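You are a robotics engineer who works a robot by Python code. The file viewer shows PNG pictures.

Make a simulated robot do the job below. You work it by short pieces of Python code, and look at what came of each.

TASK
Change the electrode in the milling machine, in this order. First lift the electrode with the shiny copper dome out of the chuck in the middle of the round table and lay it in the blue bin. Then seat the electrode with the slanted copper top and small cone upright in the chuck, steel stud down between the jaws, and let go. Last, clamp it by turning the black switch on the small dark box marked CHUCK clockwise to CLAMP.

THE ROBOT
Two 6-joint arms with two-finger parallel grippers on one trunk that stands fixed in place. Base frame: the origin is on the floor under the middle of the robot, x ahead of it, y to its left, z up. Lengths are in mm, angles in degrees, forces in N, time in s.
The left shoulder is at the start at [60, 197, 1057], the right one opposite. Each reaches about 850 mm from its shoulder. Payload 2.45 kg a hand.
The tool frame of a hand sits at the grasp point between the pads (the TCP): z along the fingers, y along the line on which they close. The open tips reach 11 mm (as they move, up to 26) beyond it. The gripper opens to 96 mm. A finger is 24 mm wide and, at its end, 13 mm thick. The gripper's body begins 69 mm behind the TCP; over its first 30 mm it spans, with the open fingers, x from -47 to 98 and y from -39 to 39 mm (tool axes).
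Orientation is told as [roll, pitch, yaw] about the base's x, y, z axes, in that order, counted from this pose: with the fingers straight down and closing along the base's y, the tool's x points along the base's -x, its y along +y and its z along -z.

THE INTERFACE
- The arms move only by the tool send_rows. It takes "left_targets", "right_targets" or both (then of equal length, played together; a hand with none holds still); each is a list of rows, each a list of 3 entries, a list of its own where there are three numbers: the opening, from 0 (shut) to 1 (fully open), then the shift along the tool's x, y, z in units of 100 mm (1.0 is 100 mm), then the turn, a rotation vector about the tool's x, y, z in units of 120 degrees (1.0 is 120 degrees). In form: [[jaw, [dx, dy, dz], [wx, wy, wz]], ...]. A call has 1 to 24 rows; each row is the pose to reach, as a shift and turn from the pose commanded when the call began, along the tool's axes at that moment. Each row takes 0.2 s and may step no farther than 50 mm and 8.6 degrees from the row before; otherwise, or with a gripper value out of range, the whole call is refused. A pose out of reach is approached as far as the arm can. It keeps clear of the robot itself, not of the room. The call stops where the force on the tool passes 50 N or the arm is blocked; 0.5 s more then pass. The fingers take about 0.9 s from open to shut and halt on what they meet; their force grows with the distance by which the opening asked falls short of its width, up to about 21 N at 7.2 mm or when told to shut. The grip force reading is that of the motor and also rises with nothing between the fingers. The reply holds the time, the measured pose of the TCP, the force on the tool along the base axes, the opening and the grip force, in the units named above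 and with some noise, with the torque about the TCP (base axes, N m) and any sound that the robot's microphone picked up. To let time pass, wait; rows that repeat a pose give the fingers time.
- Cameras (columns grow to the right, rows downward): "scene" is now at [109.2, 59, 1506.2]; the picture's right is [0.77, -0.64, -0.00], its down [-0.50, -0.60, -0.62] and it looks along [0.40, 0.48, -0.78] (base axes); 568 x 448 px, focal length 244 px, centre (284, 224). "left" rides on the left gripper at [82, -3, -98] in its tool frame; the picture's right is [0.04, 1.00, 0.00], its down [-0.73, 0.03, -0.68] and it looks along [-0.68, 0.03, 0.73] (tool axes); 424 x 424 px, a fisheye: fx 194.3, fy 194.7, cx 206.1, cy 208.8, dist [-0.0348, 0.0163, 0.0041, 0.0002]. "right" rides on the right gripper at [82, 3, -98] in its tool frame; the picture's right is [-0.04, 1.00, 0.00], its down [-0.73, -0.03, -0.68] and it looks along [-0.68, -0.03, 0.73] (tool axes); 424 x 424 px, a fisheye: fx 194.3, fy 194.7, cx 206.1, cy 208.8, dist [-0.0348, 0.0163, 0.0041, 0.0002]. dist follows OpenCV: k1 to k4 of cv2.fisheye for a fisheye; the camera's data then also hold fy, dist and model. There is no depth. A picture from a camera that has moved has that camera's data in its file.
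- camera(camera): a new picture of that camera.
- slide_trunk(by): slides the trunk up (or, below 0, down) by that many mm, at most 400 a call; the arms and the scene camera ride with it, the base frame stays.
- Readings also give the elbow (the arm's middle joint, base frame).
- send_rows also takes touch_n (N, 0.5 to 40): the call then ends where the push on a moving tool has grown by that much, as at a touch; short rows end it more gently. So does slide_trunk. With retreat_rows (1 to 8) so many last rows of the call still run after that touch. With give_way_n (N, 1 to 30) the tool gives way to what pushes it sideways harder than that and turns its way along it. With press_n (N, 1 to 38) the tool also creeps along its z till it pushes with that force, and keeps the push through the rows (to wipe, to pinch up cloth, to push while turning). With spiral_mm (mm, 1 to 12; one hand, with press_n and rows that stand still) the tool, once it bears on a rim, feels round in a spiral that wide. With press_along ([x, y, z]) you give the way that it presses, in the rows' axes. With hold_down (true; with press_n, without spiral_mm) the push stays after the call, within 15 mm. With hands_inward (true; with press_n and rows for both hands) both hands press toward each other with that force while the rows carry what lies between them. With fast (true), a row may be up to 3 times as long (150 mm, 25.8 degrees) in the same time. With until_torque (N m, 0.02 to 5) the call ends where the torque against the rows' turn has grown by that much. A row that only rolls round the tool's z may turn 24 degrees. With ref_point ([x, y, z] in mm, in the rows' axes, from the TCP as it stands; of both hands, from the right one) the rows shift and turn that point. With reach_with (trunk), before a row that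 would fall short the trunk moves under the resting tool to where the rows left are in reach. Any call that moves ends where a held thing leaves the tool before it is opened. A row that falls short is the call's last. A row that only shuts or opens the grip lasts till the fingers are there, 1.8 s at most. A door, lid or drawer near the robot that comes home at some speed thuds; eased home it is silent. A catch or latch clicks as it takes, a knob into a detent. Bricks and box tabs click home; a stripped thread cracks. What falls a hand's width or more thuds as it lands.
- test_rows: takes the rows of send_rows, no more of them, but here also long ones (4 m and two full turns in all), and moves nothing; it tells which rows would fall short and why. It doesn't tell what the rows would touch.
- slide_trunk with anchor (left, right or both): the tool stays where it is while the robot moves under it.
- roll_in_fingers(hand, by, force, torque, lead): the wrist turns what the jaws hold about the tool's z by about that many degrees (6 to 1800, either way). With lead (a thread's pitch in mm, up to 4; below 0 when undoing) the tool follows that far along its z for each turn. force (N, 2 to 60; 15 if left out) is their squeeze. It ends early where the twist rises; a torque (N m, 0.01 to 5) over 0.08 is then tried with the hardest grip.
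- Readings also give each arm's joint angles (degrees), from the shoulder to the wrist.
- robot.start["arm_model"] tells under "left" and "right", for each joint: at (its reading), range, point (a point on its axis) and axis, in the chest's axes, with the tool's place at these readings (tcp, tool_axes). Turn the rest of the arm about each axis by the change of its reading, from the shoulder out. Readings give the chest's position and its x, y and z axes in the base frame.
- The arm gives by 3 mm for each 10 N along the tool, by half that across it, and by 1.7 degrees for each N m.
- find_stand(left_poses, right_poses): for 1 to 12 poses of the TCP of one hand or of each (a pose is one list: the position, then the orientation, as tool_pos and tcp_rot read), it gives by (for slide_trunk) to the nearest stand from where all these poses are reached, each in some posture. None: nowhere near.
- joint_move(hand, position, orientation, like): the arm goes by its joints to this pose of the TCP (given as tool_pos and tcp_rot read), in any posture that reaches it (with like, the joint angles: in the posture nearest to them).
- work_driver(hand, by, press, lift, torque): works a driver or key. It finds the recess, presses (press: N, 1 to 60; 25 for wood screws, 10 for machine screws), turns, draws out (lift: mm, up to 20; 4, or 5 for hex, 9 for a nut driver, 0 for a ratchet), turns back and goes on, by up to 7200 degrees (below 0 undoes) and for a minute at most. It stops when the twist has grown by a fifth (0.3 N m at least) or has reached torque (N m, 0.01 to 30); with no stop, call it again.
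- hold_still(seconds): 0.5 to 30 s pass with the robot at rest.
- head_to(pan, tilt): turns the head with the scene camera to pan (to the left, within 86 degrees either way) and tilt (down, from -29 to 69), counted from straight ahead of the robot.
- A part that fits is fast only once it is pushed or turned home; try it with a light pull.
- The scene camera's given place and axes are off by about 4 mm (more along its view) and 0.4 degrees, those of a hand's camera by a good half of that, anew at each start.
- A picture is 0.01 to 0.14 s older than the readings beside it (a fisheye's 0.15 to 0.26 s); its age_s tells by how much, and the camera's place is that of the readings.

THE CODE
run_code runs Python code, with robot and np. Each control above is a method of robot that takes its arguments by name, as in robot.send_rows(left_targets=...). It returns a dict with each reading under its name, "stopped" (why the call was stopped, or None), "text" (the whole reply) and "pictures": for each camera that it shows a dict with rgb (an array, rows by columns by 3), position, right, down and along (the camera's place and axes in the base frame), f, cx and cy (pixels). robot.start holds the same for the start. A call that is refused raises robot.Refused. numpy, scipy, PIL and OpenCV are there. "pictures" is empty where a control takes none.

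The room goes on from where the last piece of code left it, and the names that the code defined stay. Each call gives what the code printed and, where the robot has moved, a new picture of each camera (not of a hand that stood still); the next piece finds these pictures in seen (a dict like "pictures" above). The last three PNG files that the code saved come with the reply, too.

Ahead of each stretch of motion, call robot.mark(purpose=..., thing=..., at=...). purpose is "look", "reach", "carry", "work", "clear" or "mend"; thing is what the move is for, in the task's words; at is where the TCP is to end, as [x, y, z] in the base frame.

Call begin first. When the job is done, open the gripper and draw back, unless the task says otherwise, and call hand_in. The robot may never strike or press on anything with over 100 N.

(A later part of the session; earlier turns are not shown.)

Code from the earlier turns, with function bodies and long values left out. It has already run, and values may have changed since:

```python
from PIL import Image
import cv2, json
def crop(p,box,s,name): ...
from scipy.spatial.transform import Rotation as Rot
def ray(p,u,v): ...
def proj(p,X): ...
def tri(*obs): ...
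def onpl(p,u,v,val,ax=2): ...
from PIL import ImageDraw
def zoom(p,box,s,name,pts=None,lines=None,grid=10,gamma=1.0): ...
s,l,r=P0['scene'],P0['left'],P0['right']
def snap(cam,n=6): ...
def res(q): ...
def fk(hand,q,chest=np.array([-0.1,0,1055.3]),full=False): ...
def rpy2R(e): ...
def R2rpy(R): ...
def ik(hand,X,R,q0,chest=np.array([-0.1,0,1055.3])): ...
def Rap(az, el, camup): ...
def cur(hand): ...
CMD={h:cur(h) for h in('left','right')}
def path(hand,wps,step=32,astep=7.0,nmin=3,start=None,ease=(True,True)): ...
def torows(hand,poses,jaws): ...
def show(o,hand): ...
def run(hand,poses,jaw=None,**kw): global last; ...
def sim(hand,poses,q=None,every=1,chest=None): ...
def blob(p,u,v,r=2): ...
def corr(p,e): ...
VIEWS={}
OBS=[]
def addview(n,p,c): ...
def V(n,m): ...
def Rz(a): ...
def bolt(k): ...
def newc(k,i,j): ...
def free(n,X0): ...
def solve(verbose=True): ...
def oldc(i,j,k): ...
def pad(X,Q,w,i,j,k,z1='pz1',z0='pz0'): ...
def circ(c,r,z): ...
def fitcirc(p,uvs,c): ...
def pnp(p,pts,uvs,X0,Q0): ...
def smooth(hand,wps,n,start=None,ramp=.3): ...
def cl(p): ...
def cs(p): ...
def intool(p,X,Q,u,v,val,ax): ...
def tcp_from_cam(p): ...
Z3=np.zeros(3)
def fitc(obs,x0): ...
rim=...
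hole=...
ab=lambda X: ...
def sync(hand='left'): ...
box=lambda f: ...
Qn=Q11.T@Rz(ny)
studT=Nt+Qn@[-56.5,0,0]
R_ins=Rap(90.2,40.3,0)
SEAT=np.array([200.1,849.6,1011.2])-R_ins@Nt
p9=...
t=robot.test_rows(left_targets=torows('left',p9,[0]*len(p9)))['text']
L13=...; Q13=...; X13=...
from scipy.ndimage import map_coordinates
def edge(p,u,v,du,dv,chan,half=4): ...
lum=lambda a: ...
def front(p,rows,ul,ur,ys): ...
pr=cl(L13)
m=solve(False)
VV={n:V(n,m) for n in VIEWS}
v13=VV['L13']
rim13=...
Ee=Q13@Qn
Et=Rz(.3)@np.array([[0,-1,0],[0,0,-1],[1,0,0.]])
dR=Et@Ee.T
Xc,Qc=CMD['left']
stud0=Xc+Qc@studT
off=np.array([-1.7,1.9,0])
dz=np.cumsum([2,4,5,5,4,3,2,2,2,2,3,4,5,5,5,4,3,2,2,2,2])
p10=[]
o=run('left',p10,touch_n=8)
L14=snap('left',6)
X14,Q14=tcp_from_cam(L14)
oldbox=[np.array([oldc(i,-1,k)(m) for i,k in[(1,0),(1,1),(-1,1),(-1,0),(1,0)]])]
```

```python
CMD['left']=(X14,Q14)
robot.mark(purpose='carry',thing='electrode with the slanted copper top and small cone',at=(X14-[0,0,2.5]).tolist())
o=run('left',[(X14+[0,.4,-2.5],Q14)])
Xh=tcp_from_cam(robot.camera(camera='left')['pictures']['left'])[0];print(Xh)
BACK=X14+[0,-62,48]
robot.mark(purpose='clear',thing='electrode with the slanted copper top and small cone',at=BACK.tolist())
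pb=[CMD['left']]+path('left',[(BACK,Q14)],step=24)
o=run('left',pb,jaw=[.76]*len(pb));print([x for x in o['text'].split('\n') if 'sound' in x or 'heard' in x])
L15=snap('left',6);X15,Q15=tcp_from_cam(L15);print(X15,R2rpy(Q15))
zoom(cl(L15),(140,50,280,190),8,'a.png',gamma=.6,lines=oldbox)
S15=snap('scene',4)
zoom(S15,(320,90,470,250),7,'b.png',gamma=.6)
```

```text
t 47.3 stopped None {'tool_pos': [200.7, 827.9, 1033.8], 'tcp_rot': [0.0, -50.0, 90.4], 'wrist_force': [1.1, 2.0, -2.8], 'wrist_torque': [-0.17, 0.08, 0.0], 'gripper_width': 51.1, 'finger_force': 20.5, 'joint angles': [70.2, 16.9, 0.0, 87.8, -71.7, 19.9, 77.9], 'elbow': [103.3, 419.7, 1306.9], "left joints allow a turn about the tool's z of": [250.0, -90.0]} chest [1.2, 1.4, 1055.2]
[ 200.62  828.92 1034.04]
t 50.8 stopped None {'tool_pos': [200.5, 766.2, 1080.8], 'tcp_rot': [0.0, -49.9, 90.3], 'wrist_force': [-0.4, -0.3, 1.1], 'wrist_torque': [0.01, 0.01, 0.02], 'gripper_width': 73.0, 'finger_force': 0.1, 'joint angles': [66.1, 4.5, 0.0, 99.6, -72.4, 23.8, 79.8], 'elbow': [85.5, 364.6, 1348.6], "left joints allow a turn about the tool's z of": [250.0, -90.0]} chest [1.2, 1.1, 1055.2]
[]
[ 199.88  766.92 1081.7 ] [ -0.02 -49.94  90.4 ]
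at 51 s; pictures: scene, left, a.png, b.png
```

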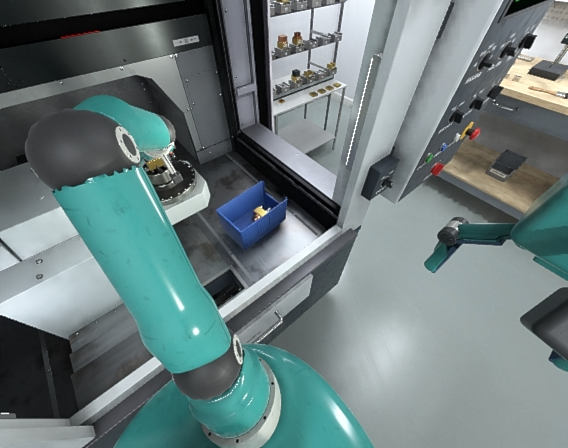

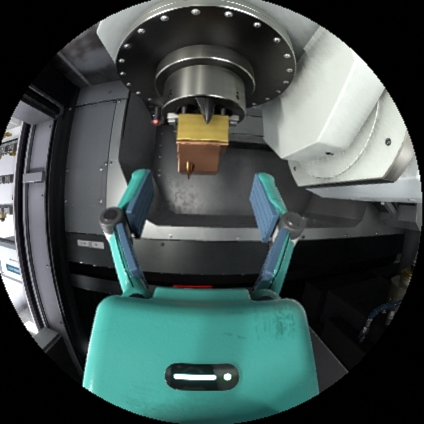

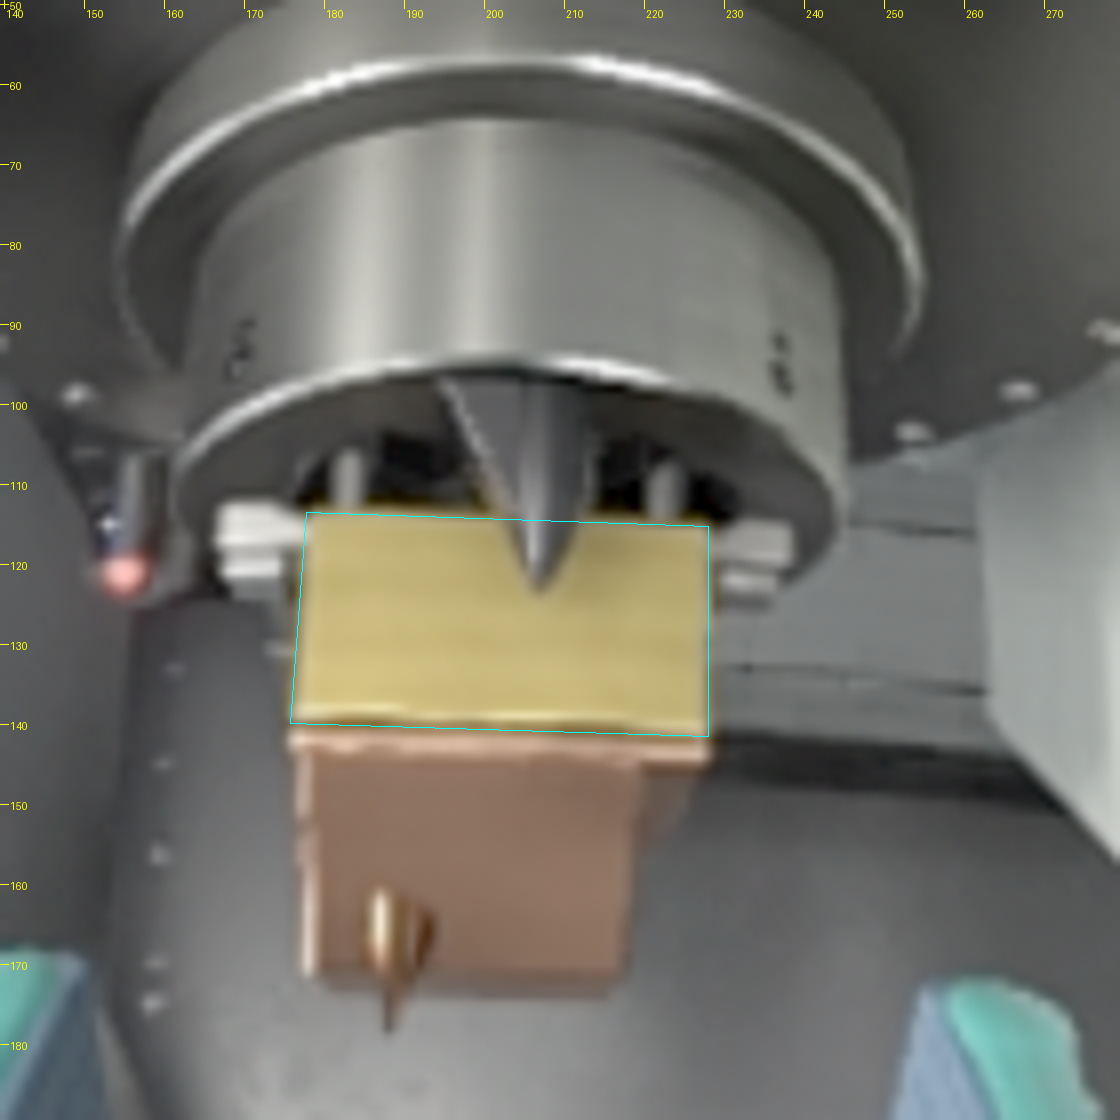

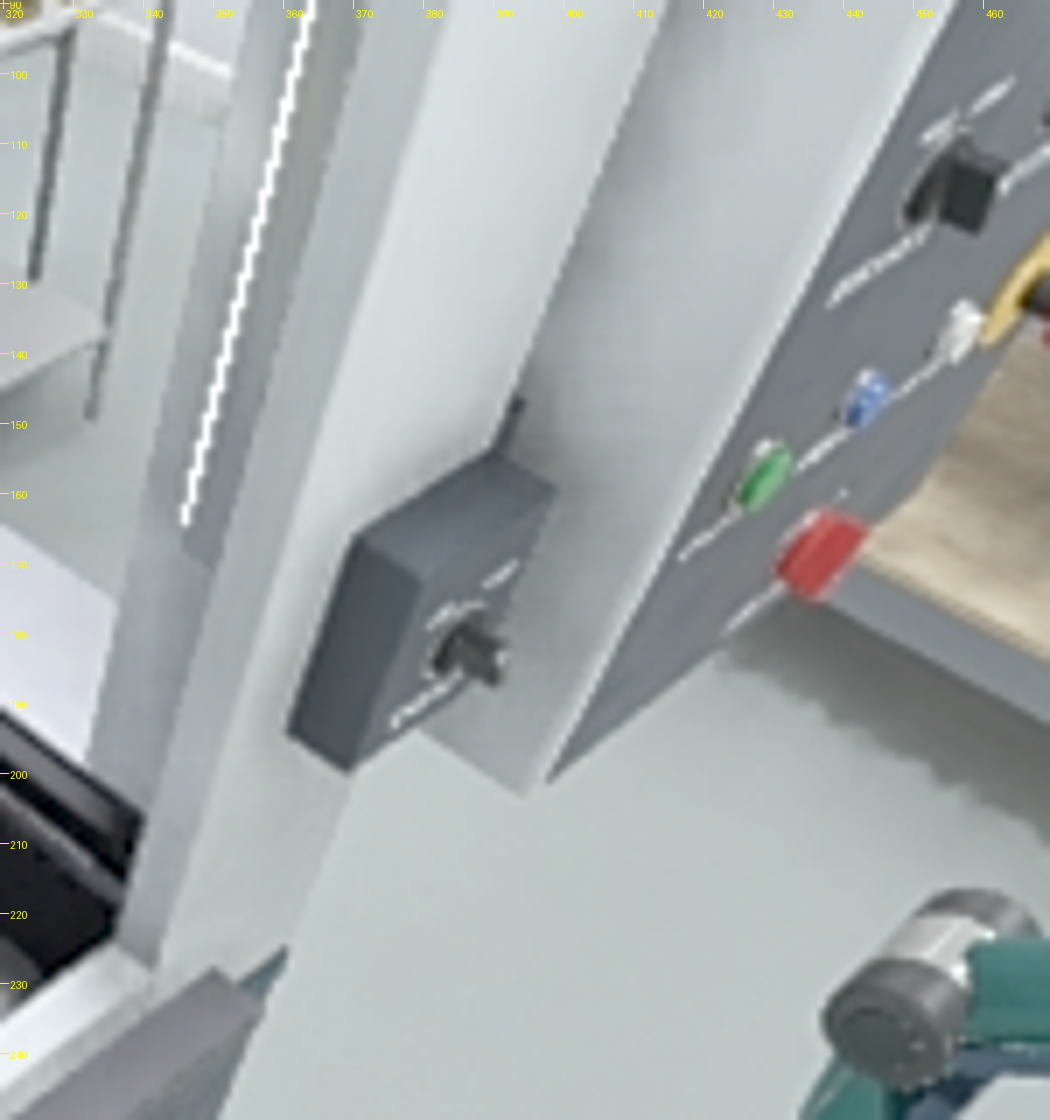

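```python
vs=VV['S0'];vl=VV['L0']
print('panel corner',tri((vs,395,203.5),(vl,163,236),(r,275.5,222)))
print('red button',tri((vs,437,169),(r,265.5,260.5)))
print('post',tri((vs,336,223),(vl,193,184.5),(r,301.5,176.5)),tri((vs,342,228),(vl,184.5,185),(r,294,177)))
print('box',tri((vs,379.5,172),(vl,162,261.5)),tri((vs,369.5,200),(vl,167,228)),tri((vs,399,159),(vl,166,278)))
print('knob',tri((vs,390.5,184),(vl,157,252)),onpl(vs,383.5,182,312,1))
def Rk(tilt,roll):
    return Rap(90-tilt,0,0)@Rot.from_euler('z',roll,degrees=True).as_matrix()
for h in('left','right'):
  for tilt in(0,10,15,20,25,30):
    print(h,tilt,robot.find_stand(**{h+'_poses':[[720,280,993]+R2rpy(Rk(tilt,1)).tolist()]})['text'][:150])
p11=smooth('left',[((350,540,1060),Rap(72,25,0)),((500,300,1030),Rap(62,10,0)),((600,215,1005),Rk(25,-15)),((685,205,995),Rk(22,-30))],24,ramp=.2)
q=sim('left',p11,every=1)
print(robot.test_rows(left_targets=torows('left',p11,[.5]*len(p11)))['text'])
```

```text
panel corner (array([800.99, 275.17, 865.07]), array([3.4 , 0.83, 2.61]))
red button (array([1000.8 ,  258.1 ,  928.65]), array([3.22, 3.22]))
post (array([627.17, 382.6 , 783.83]), array([4.37, 0.92, 3.52])) (array([635.32, 353.93, 774.99]), array([3.14, 0.19, 3.09]))
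box (array([ 675.95,  314.12, 1050.2 ]), array([0.53, 0.53])) (array([678.22, 312.69, 933.65]), array([1.27, 1.27])) (array([ 769.36,  313.02, 1051.5 ]), array([1.07, 1.07]))
knob (array([718.83, 286.39, 995.64]), array([3.16, 3.16])) [725.62 312.   986.32]
left 0 by: None
left 10 by: None
left 15 by: None
left 20 by: None
left 25 by: 0.0
left 30 by: 0.0
right 0 by: None
right 10 by: None
right 15 by: None
right 20 by: None
right 25 by: None
right 30 by: None
max step 38.0 6.5
0 [ 204.  762. 1082.] [ 65.   4.   0. 101. -75.  24.  83.] 0.0 [  85.  362. 1350.  204.  591. 1223.]
1 [ 214.  747. 1080.] [ 63.   2.   0. 105. -83.  24.  91.] 0.0 [  83.  354. 1354.  210.  574. 1219.]
2 [ 229.  724. 1078.] [ 60.   0.   0. 110. -94.  26. 102.] 0.0 [  80.  344. 1360.  219.  548. 1212.]
3 [ 249.  695. 1076.] [  56.   -2.    0.  117. -104.   29.  113.] 0.0 [  76.  334. 1364.  230.  515. 1204.]
4 [ 269.  664. 1073.] [  50.   -3.    0.  123. -111.   34.  122.] 0.0 [  72.  327. 1368.  242.  481. 1194.]
5 [ 290.  632. 1070.] [  44.   -3.    0.  128. -116.   40.  128.] 0.0 [  71.  323. 1369.  254.  446. 1184.]
6 [ 311.  601. 1066.] [  38.   -3.    0.  132. -119.   47.  133.] 0.0 [  74.  324. 1369.  266.  412. 1174.]
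7 [ 331.  569. 1063.] [  32.   -2.    0.  136. -120.   53.  136.] 0.0 [  82.  326. 1368.  278.  379. 1163.]
8 [ 352.  537. 1060.] [  25.    1.    0.  139. -120.   60.  139.] 0.0 [  96.  328. 1365.  289.  346. 1153.]
9 [ 371.  505. 1056.] [  18.    4.    0.  140. -118.   67.  143.] 0.0 [ 118.  329. 1362.  303.  312. 1142.]
10 [ 390.  472. 1053.] [  11.    9.    0.  141. -116.   73.  146.] 0.0 [ 144.  325. 1357.  316.  278. 1132.]
11 [ 409.  439. 1049.] [   5.   14.    0.  141. -113.   79.  149.] 0.0 [ 173.  316. 1352.  329.  245. 1121.]
12 [ 427.  406. 1046.] [  -1.   19.    0.  139. -110.   84.  152.] 0.0 [ 202.  300. 1345.  343.  212. 1110.]
13 [ 446.  374. 1042.] [  -6.   24.    0.  137. -108.   87.  154.] 0.0 [ 230.  281. 1336.  357.  179. 1099.]
14 [ 467.  342. 1037.] [ -10.   30.    0.  133. -106.   91.  155.] 0.0 [ 255.  258. 1325.  372.  148. 1087.]
15 [ 490.  312. 1032.] [ -14.   35.    0.  128. -105.   93.  155.] 0.0 [ 277.  235. 1312.  389.  119. 1074.]
16 [ 514.  284. 1027.] [ -16.   42.    0.  121. -104.   96.  156.] 0.0 [ 300.  210. 1294.  412.   89. 1059.]
17 [ 539.  256. 1020.] [ -18.   48.    0.  113. -103.   99.  159.] 0.0 [ 320.  185. 1271.  439.   59. 1041.]
18 [ 567.  231. 1012.] [ -19.   55.    0.  103. -103.  101.  159.] 0.0 [ 338.  162. 1244.  469.   32. 1023.]
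19 [ 600.  215. 1005.] [ -19.   62.    0.   92. -105.  103.  159.] 0.0 [ 355.  145. 1211.  506.   14. 1005.]
20 [ 634.  209. 1000.] [ -18.   67.    0.   79. -106.  102.  159.] 0.0 [ 366.  136. 1184.  545.    6. 1000.]
21 [661. 206. 997.] [ -18.   72.    0.   68. -107.  100.  157.] 0.0 [ 374.  129. 1158.  575.    2.  997.]
22 [679. 205. 996.] [ -17.   75.    0.   60. -108.   99.  156.] 0.0 [ 379.  123. 1139.  595.   -0.  995.]
23 [685. 205. 995.] [ -17.   77.    0.   57. -108.   98.  155.] 0.0 [ 380.  121. 1131.  602.   -0.  995.]
every row is in reach
at 51 s; pictures: scene
```

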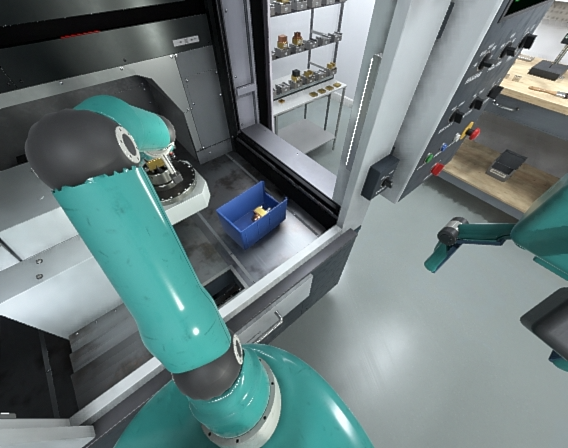

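```python
robot.mark(purpose='reach',thing='black switch on the small dark box marked CHUCK',at=[716,280,990])
p11=smooth('left',[((360,545,1060),Rap(70,25,0)),((505,310,1030),Rap(60,10,0)),((600,225,1003),Rk(26,-15)),((690,218,990),Rk(22,-28))],23,ramp=.2)
o=run('left',p11,jaw=.42)
L16=snap('left',6);X16,Q16=tcp_from_cam(L16);print(X16,R2rpy(Q16))
zoom(cl(L16),(110,50,310,240),6,'a.png',gamma=.6)
Image.open('a.png').rotate(208,Image.BICUBIC).save('b.png')
```

```text
max step 39.4 6.1
t 55.9 stopped None {'tool_pos': [691.1, 218.7, 988.3], 'tcp_rot': [-90.0, -62.0, 158.2], 'wrist_force': [-0.5, -0.2, 0.5], 'wrist_torque': [0.0, 0.01, 0.03], 'gripper_width': 39.6, 'finger_force': 0.0, 'joint angles': [-15.3, 76.8, 0.0, 55.5, -108.9, 96.9, 152.8], 'elbow': [380.4, 131.2, 1124.6], "left joints allow a turn about the tool's z of": [320.0, -20.0]} chest [1.5, 1.0, 1055.2]
[691.82 219.35 990.76] [-89.87 -62.05 157.99]
at 56 s; pictures: scene, left, a.png, b.png
```

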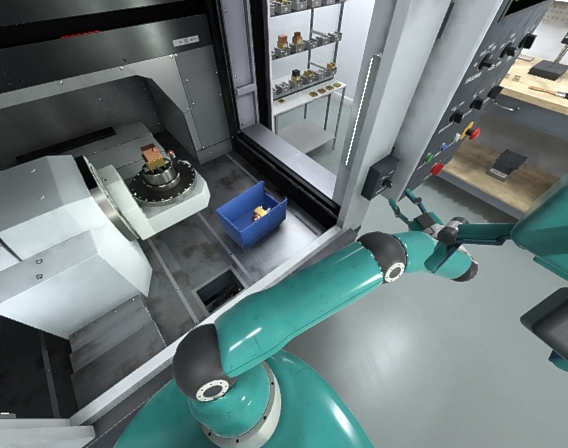

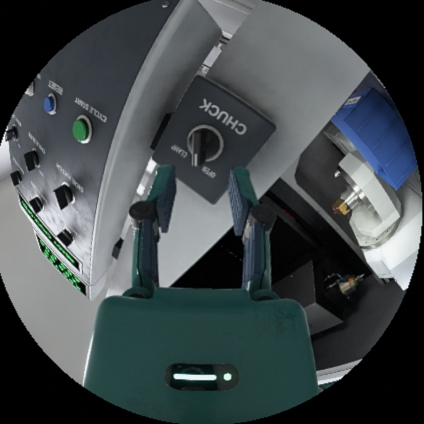

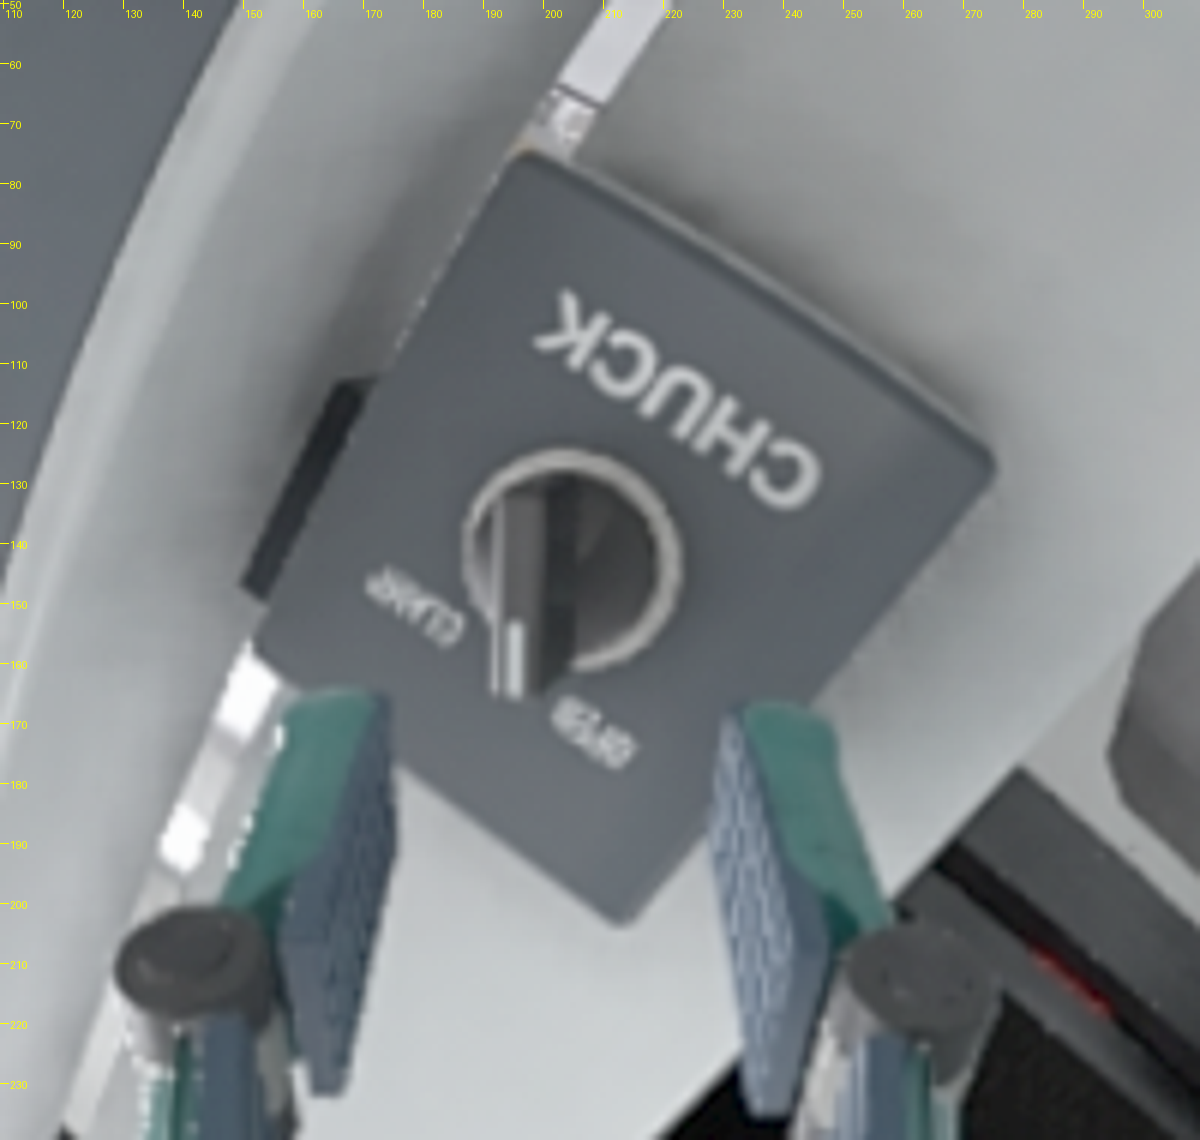

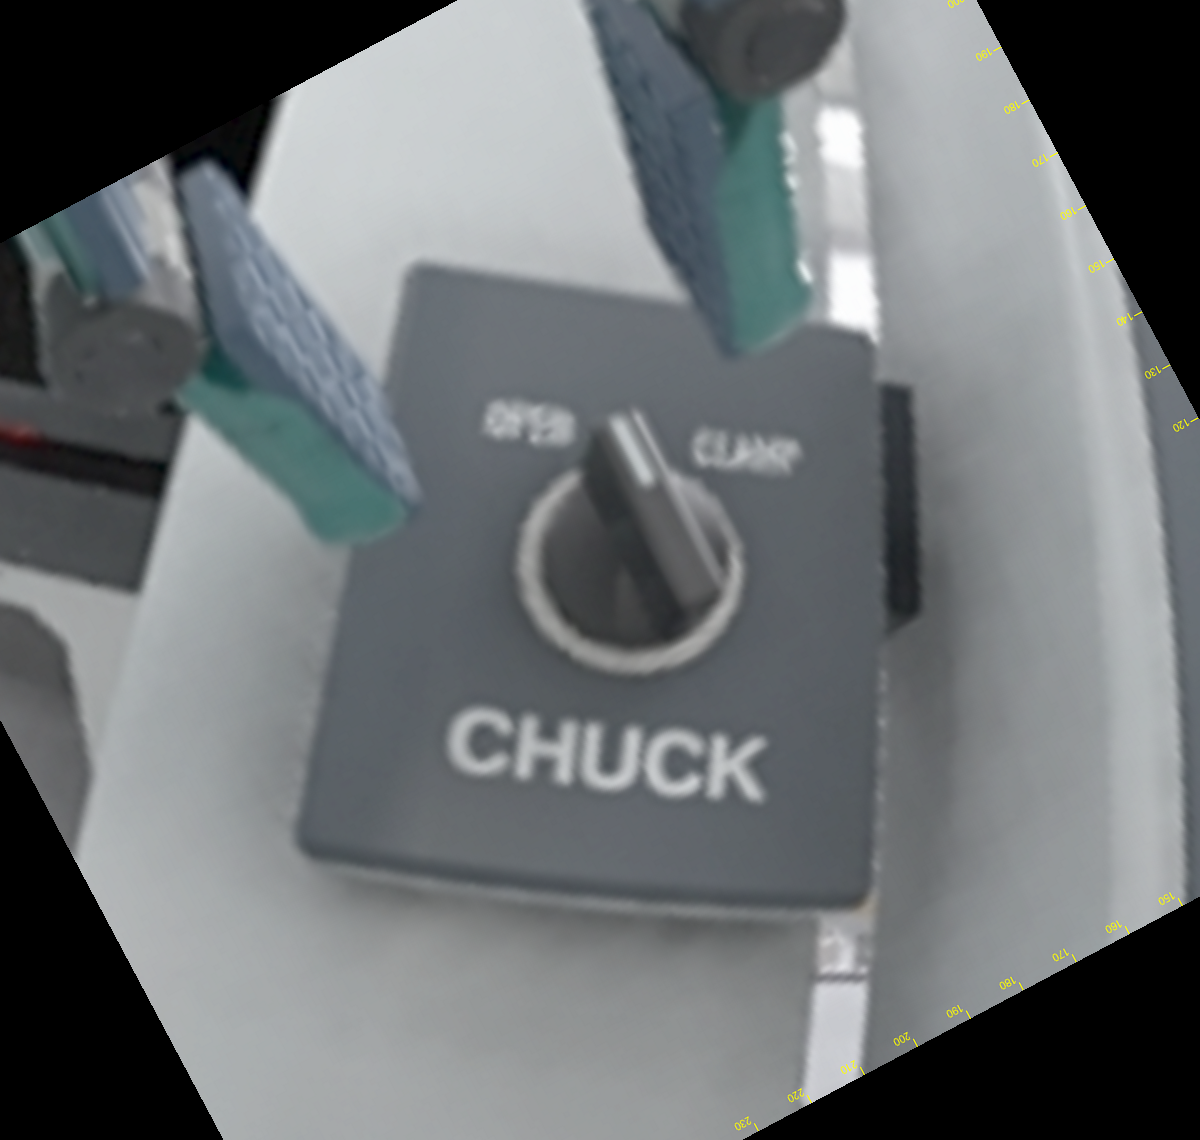

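```python
v16=cl(L16)
print('tl',tri((vs,379.5,172),(vl,162,261.5),(v16,213,205)))
print('bl',tri((vs,369.5,200),(vl,167,228),(v16,276.5,127.5)))
print('tr',tri((vs,399,159),(vl,166,278),(v16,150.7,157)))
print('green',tri((vs,429,158),(v16,80,130.5)))
for y in(308,312,316):
    print(y,'corners',[onpl(v16,u,v,y,1)[[0,2]].round(1) for u,v in((213,205),(276.5,127.5),(150.7,157),(196.5,73.5))])
def rect(p,y,name,c=(722,990),h=55,k=8):
    xs=c[0]+np.arange(-h*k,h*k)/k;zs=c[1]-np.arange(-h*k,h*k)/k;XX,ZZ=np.meshgrid(xs,zs)
    uv=proj(p,np.c_[XX.ravel(),np.full(XX.size,y),ZZ.ravel()]).astype(np.float32)
    a=cv2.remap(p['rgb'],uv[:,0].reshape(XX.shape),uv[:,1].reshape(XX.shape),cv2.INTER_CUBIC)
    im=Image.fromarray((255*(a/255.)**.55).astype(np.uint8));d=ImageDraw.Draw(im)
    for x in range(int(xs[0]//10*10+10),int(xs[-1]),10): px=(x-xs[0])*k;d.line([px,0,px,10],fill='yellow');d.text((px+2,10),str(x),fill='yellow')
    for z in range(int(zs[-1]//10*10+10),int(zs[0]),10): pz=(zs[0]-z)*k;d.line([0,pz,10,pz],fill='yellow');d.text((12,pz-4),str(z),fill='yellow')
    im.save(name)
rect(v16,310,'a.png')
zoom(v16,(175,115,235,180),16,'b.png',gamma=.5,grid=5)
zoom(snap('scene',6),(368,165,403,200),28,'c.png',gamma=.5,grid=5)
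```

```text
tl (array([ 675.24,  313.74, 1051.3 ]), array([0.14, 1.18, 1.12]))
bl (array([676.07, 312.52, 934.83]), array([1.99, 0.82, 1.26]))
tr (array([ 773.61,  313.15, 1049.28]), array([1.7 , 1.52, 0.83]))
green (array([ 858.73,  261.84, 1043.88]), array([0.22, 0.22]))
308 corners [array([ 676.1, 1048.7]), array([675.4, 933.8]), array([ 772.3, 1046.3]), array([771.3, 933. ])]
312 corners [array([ 675.8, 1051.4]), array([675.1, 934.1]), array([ 774. , 1048.9]), array([773. , 933.2])]
316 corners [array([ 675.5, 1054. ]), array([674.7, 934.3]), array([ 775.7, 1051.5]), array([774.7, 933.4])]
at 56 s; pictures: a.png, b.png, c.png
```

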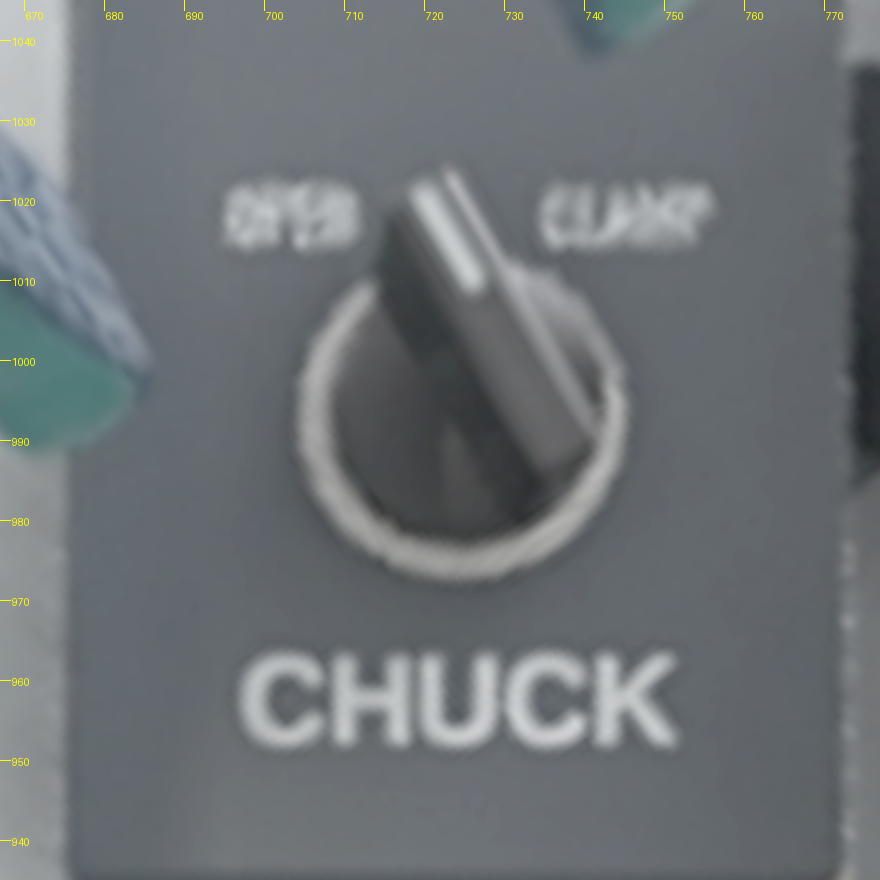

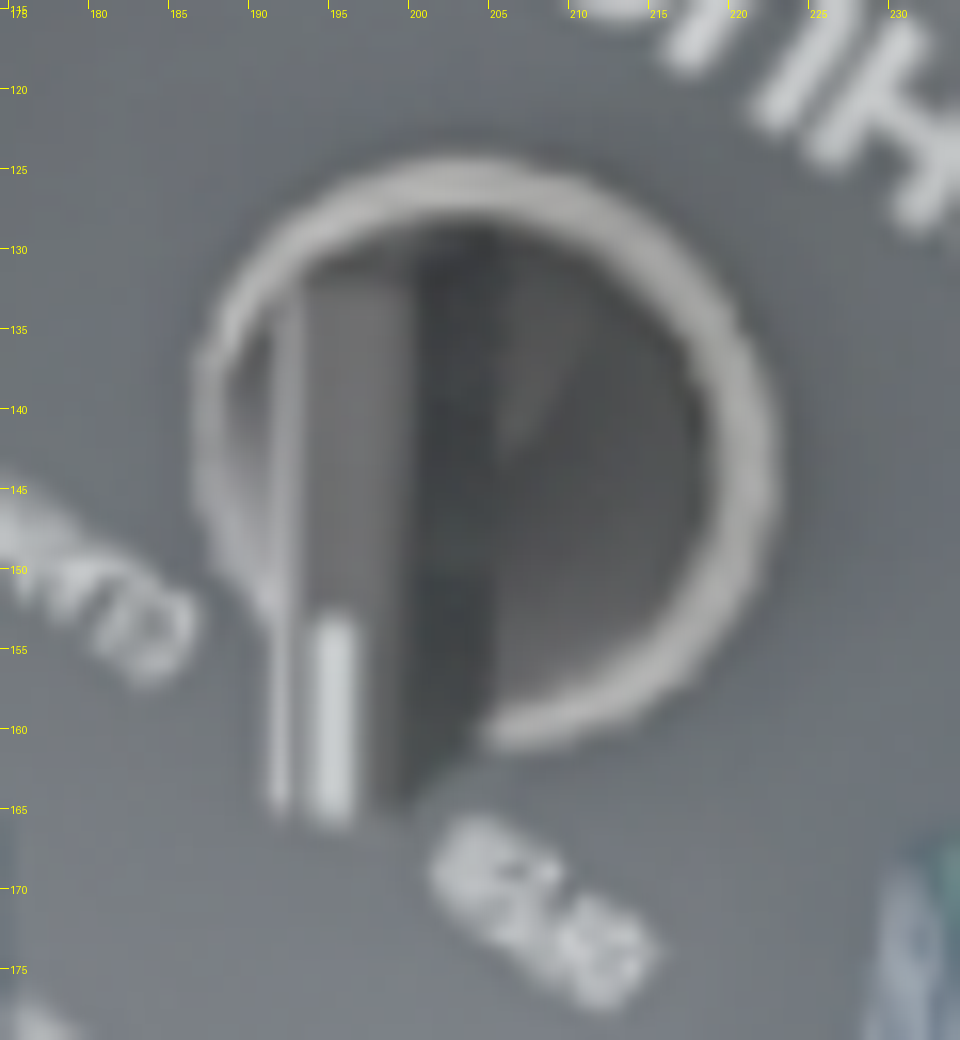

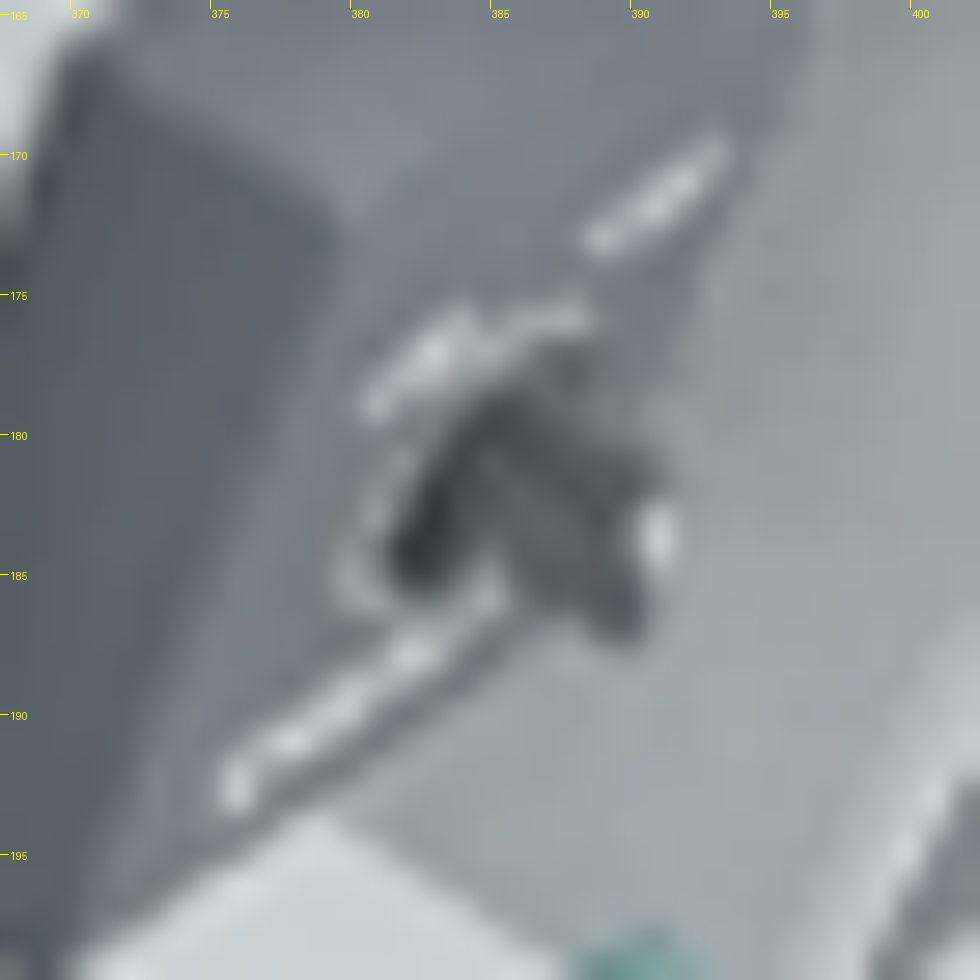

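```python
for y in(280,283,286,289):
    a=onpl(v16,195.3,165.8,y,1);b=onpl(v16,195.4,153,y,1);c=onpl(v16,196,132,y,1);d=(a-c)/np.linalg.norm(a-c)
    print(y,a,c,((a+c)/2),np.degrees(np.arctan2(d[0],d[2])).round(1),'off axis',np.cross(d,np.array([724.4,y,992.7])-c)[1].round(2),'w',np.linalg.norm(onpl(v16,191,148,y,1)-onpl(v16,200.3,148,y,1)).round(1))
print(tri((vs,391,183.7),(v16,195.3,159.3)))
K=np.array([724.4,285.,992.7])
def Ry(a): return Rot.from_euler('y',a,degrees=True).as_matrix()
def kpose(ang,tilt=23,ph=8,d=13.5):
    # hand pose with the bar at ang (clockwise from upright)
    Qm=Rot.from_rotvec(np.radians(tilt)*(Ry(ph)@[0,0,-1])).as_matrix()@Rap(90,0,0)
    t=np.radians(tilt);wd=8*np.cos(t)+d*np.sin(t)
    mid=np.array([-4+wd/2*np.cos(t),d-wd/2*np.sin(t),0])
    return K+Ry(ang)@(mid-25*Qm[:,2]),Ry(ang)@Qm
CMD['left']=((X16+cur('left')[0]+CMD['left'][0])/3,CMD['left'][1])
for tl in(20,22,24):
    ps=[kpose(a,tl) for a in(-30,-15,0,15,30,40)]
    print(tl,robot.test_rows(left_targets=torows('left',ps,[.3]*6))['text'][:300]);sim('left',ps,every=2)
```

```text
280 [ 714.94  280.   1006.3 ] [731.38 280.   977.85] [723.16 280.   992.08] -30.0 off axis 1.39 w 9.2
283 [ 715.37  283.   1007.85] [732.11 283.   978.88] [723.74 283.   993.37] -30.0 off axis 0.24 w 9.4
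286 [ 715.8  286.  1009.4] [732.84 286.   979.91] [724.32 286.   994.65] -30.0 off axis -0.91 w 9.5
289 [ 716.23  289.   1010.94] [733.57 289.   980.94] [724.9  289.   995.94] -30.0 off axis -2.06 w 9.7
(array([ 718.63,  284.81, 1002.51]), array([0.63, 0.63]))
20 every row is in reach
0 [718. 273. 990.] [  -9.   85.    0.   39. -118.   95.  147.] 0.0 [ 394.  147. 1069.  648.   65.  962.]
2 [718. 273. 994.] [ -10.   78.    0.   46. -109.   91.  119.] 0.0 [ 390.  153. 1111.  643.   65. 1004.]
4 [719. 273. 997.] [-11.  79.   0.  35. -98.  89.  81.] 0.0 [ 390.  145. 1105.  659.   65. 1044.]
5 [720. 273. 998.] [-12.  85.   0.  21. -95.  90.  63.] 0.0 [ 391.  133. 1076.  669.   65. 1054.]
22 every row is in reach
0 [717. 273. 990.] [  -9.   83.    0.   44. -120.   96.  150.] 0.0 [ 394.  152. 1080.  640.   68.  959.]
2 [717. 273. 994.] [ -10.   76.    0.   51. -110.   90.  121.] 0.0 [ 389.  159. 1123.  635.   68. 1005.]
4 [719. 273. 998.] [-11.  76.   0.  41. -98.  87.  84.] 0.0 [ 388.  151. 1122.  653.   68. 1049.]
5 [719. 273. 999.] [-12.  80.   0.  31. -94.  88.  68.] 0.0 [ 390.  143. 1104.  664.   68. 1060.]
24 every row is in reach
0 [717. 273. 990.] [  -8.   81.    0.   49. -121.   96.  152.] 0.0 [ 394.  157. 1090.  633.   71.  956.]
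2 [716. 273. 994.] [ -10.   73.    0.   56. -111.   89.  124.] 0.0 [ 387.  164. 1135.  627.   71. 1007.]
4 [718. 273. 998.] [-11.  74.   0.  46. -97.  86.  86.] 0.0 [ 386.  157. 1136.  647.   71. 1053.]
5 [719. 273. 999.] [-12.  76.   0.  37. -93.  87.  70.] 0.0 [ 388.  150. 1122.  659.   71. 1066.]
at 56 s; pictures: scene
```

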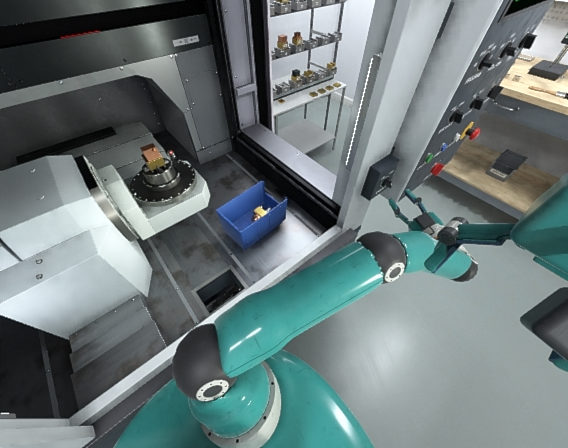

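```python
K=np.array([724.3,284.3,992.8]);kp=lambda a:kpose(a,20,4,13.5)
Xk,Qk=kp(-30)
robot.mark(purpose='reach',thing='black switch on the small dark box marked CHUCK',at=Xk.tolist())
pa=path('left',[(Xk-24*Qk[:,2],Qk),(Xk,Qk)],step=11)
o=run('left',pa,jaw=np.r_[np.linspace(.42,.3,4)[1:],[.3]*(len(pa)-3)],touch_n=5)
if not o['stopped'] and np.linalg.norm(o['left_wrist_force'])<3:
    o=run('left',[(Xk,Qk)],jaw=0.)
L17=snap('left',5);X17,Q17=tcp_from_cam(L17);print(X17,Xk)
zoom(cl(L17),(130,90,280,240),7,'a.png',gamma=.55)
```

```text
t 59.0 stopped None {'tool_pos': [717.5, 271.3, 989.4], 'tcp_rot': [-107.9, -60.4, 177.7], 'wrist_force': [-1.1, -3.6, -0.7], 'wrist_torque': [-0.06, 0.01, 0.04], 'gripper_width': 28.5, 'finger_force': 0.4, 'joint angles': [-8.9, 87.1, 0.0, 34.8, -119.3, 95.7, 144.8], 'elbow': [391.4, 142.8, 1057.1], "left joints allow a turn about the tool's z of": [310.0, -20.0]} chest [0.5, -0.9, 1054.2]
[717.76 272.17 989.75] [718.09 272.23 989.9 ]
at 59 s; pictures: scene, left, a.png
```

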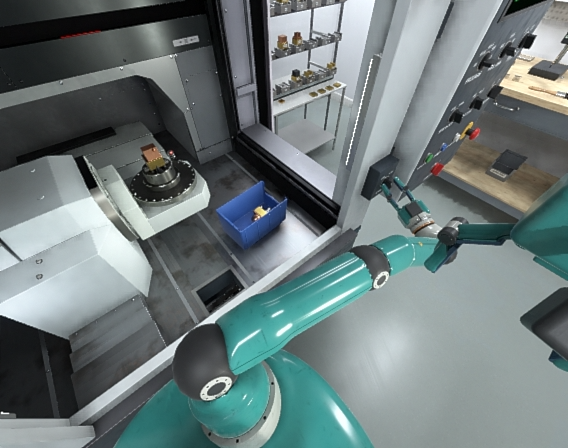

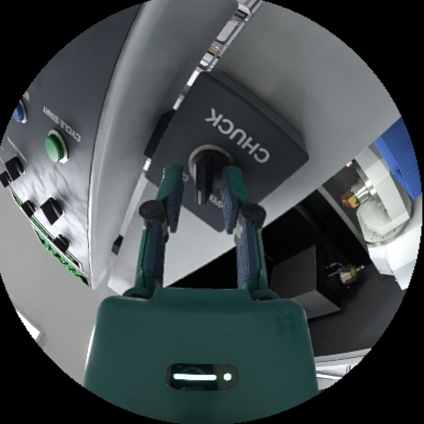

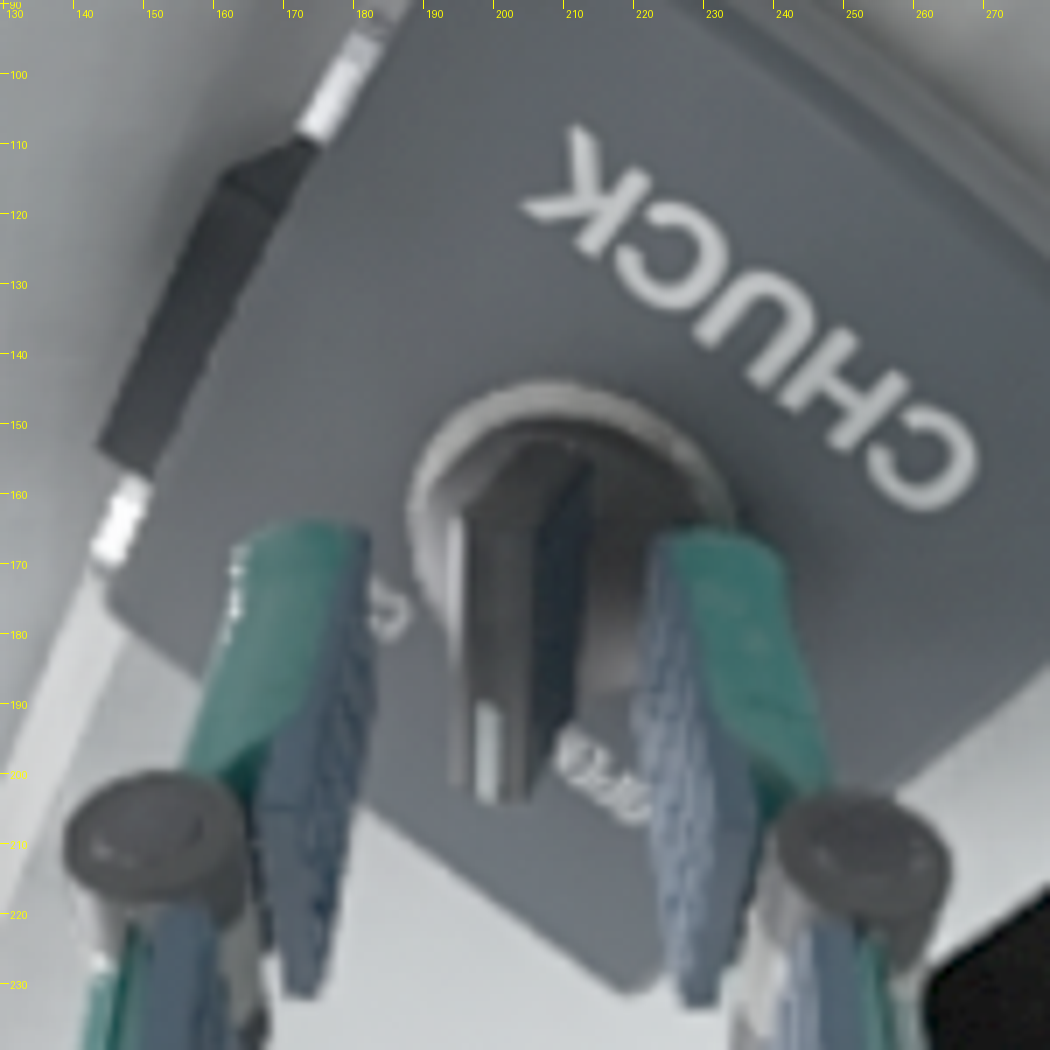

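```python
v17=cl(L17);print(tri((v16,195.3,165.8),(v17,199,204.3)),tri((v16,195.4,153),(v17,199.3,190)),tri((v16,196,132),(v17,200.3,163.5)),[onpl(v17,u,v,284,1) for u,v in((199,204.3),(200.3,163.5))])
K=K+[0,-1.5,0]
robot.mark(purpose='reach',thing='black switch on the small dark box marked CHUCK',at=kp(-30)[0].tolist())
o=run('left',[kp(-30)],jaw=0.)
if np.linalg.norm(o['left_wrist_force'])<12 and 6<o['left_gripper_width']<18:
    robot.mark(purpose='work',thing='black switch on the small dark box marked CHUCK',at=kp(32)[0].tolist())
    o=run('left',[kp(a) for a in(-27,-22,-16,-10,-4,2,8,14,20,25,29,32)],until_torque=.6);print(o['text'][-500:])
L18=snap('left',5);X18,Q18=tcp_from_cam(L18)
zoom(cl(L18),(130,90,280,240),7,'a.png',gamma=.55);rect(cl(L18),310,'b.png')
```

```text
(array([ 714.99,  284.27, 1008.06]), array([0.66, 0.66])) (array([721.67, 284.56, 996.92]), array([0.7, 0.7])) (array([732.3 , 286.34, 979.58]), array([0.72, 0.72])) [array([ 714.54,  284.  , 1007.23]), array([731.66, 284.  , 977.46])]
t 59.8 stopped None {'tool_pos': [716.6, 270.9, 991.1], 'tcp_rot': [-107.0, -60.1, 177.5], 'wrist_force': [-3.1, -1.8, 0.8], 'wrist_torque': [-0.11, 0.02, 0.21], 'gripper_width': 12.2, 'finger_force': 21.2, 'joint angles': [-9.0, 87.3, 0.0, 34.0, -118.8, 95.7, 144.4], 'elbow': [392.3, 142.0, 1056.7], "left joints allow a turn about the tool's z of": [310.0, -20.0]} chest [0.4, -0.7, 1054.2]
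t 62.5 stopped None {'tool_pos': [721.4, 270.3, 997.1], 'tcp_rot': [68.1, -58.8, 2.4], 'wrist_force': [5.1, -0.1, 1.6], 'wrist_torque': [0.16, -0.61, 0.14], 'gripper_width': 12.7, 'finger_force': 21.3, 'joint angles': [-11.5, 79.9, 0.0, 34.3, -99.4, 89.0, 79.8], 'elbow': [388.2, 142.5, 1100.4], "left joints allow a turn about the tool's z of": [250.0, -90.0]} chest [0.9, -0.0, 1055.2]
{'heard': 'click'}
 0.1, -0.1]
right_wrist_force: [1.0, -0.2, 0.8]
right_wrist_torque: [0.0, 0.0, 0.03]
right_gripper_width: 95.8
right_finger_force: 0.1
right_joint angles: [-55.1, 19.4, 0.0, 64.7, -12.2, 112.1, 52.1]
right_elbow: [141.5, -190.5, 1383.2]
left joints allow a turn about the tool's z of: [250.0, -90.0]
trunk travel left (down, up): [-532.0, 58.0]
chest position: [0.9, -0.0, 1055.2]
chest axes: [[1.0, 0.0, -0.0012], [0.0, 1.0, 0.0001], [0.0012, -0.0001, 1.0]]
head pan, tilt: [50.5, 51.5]
heard: click
at 63 s; pictures: scene, left, a.png, b.png
```

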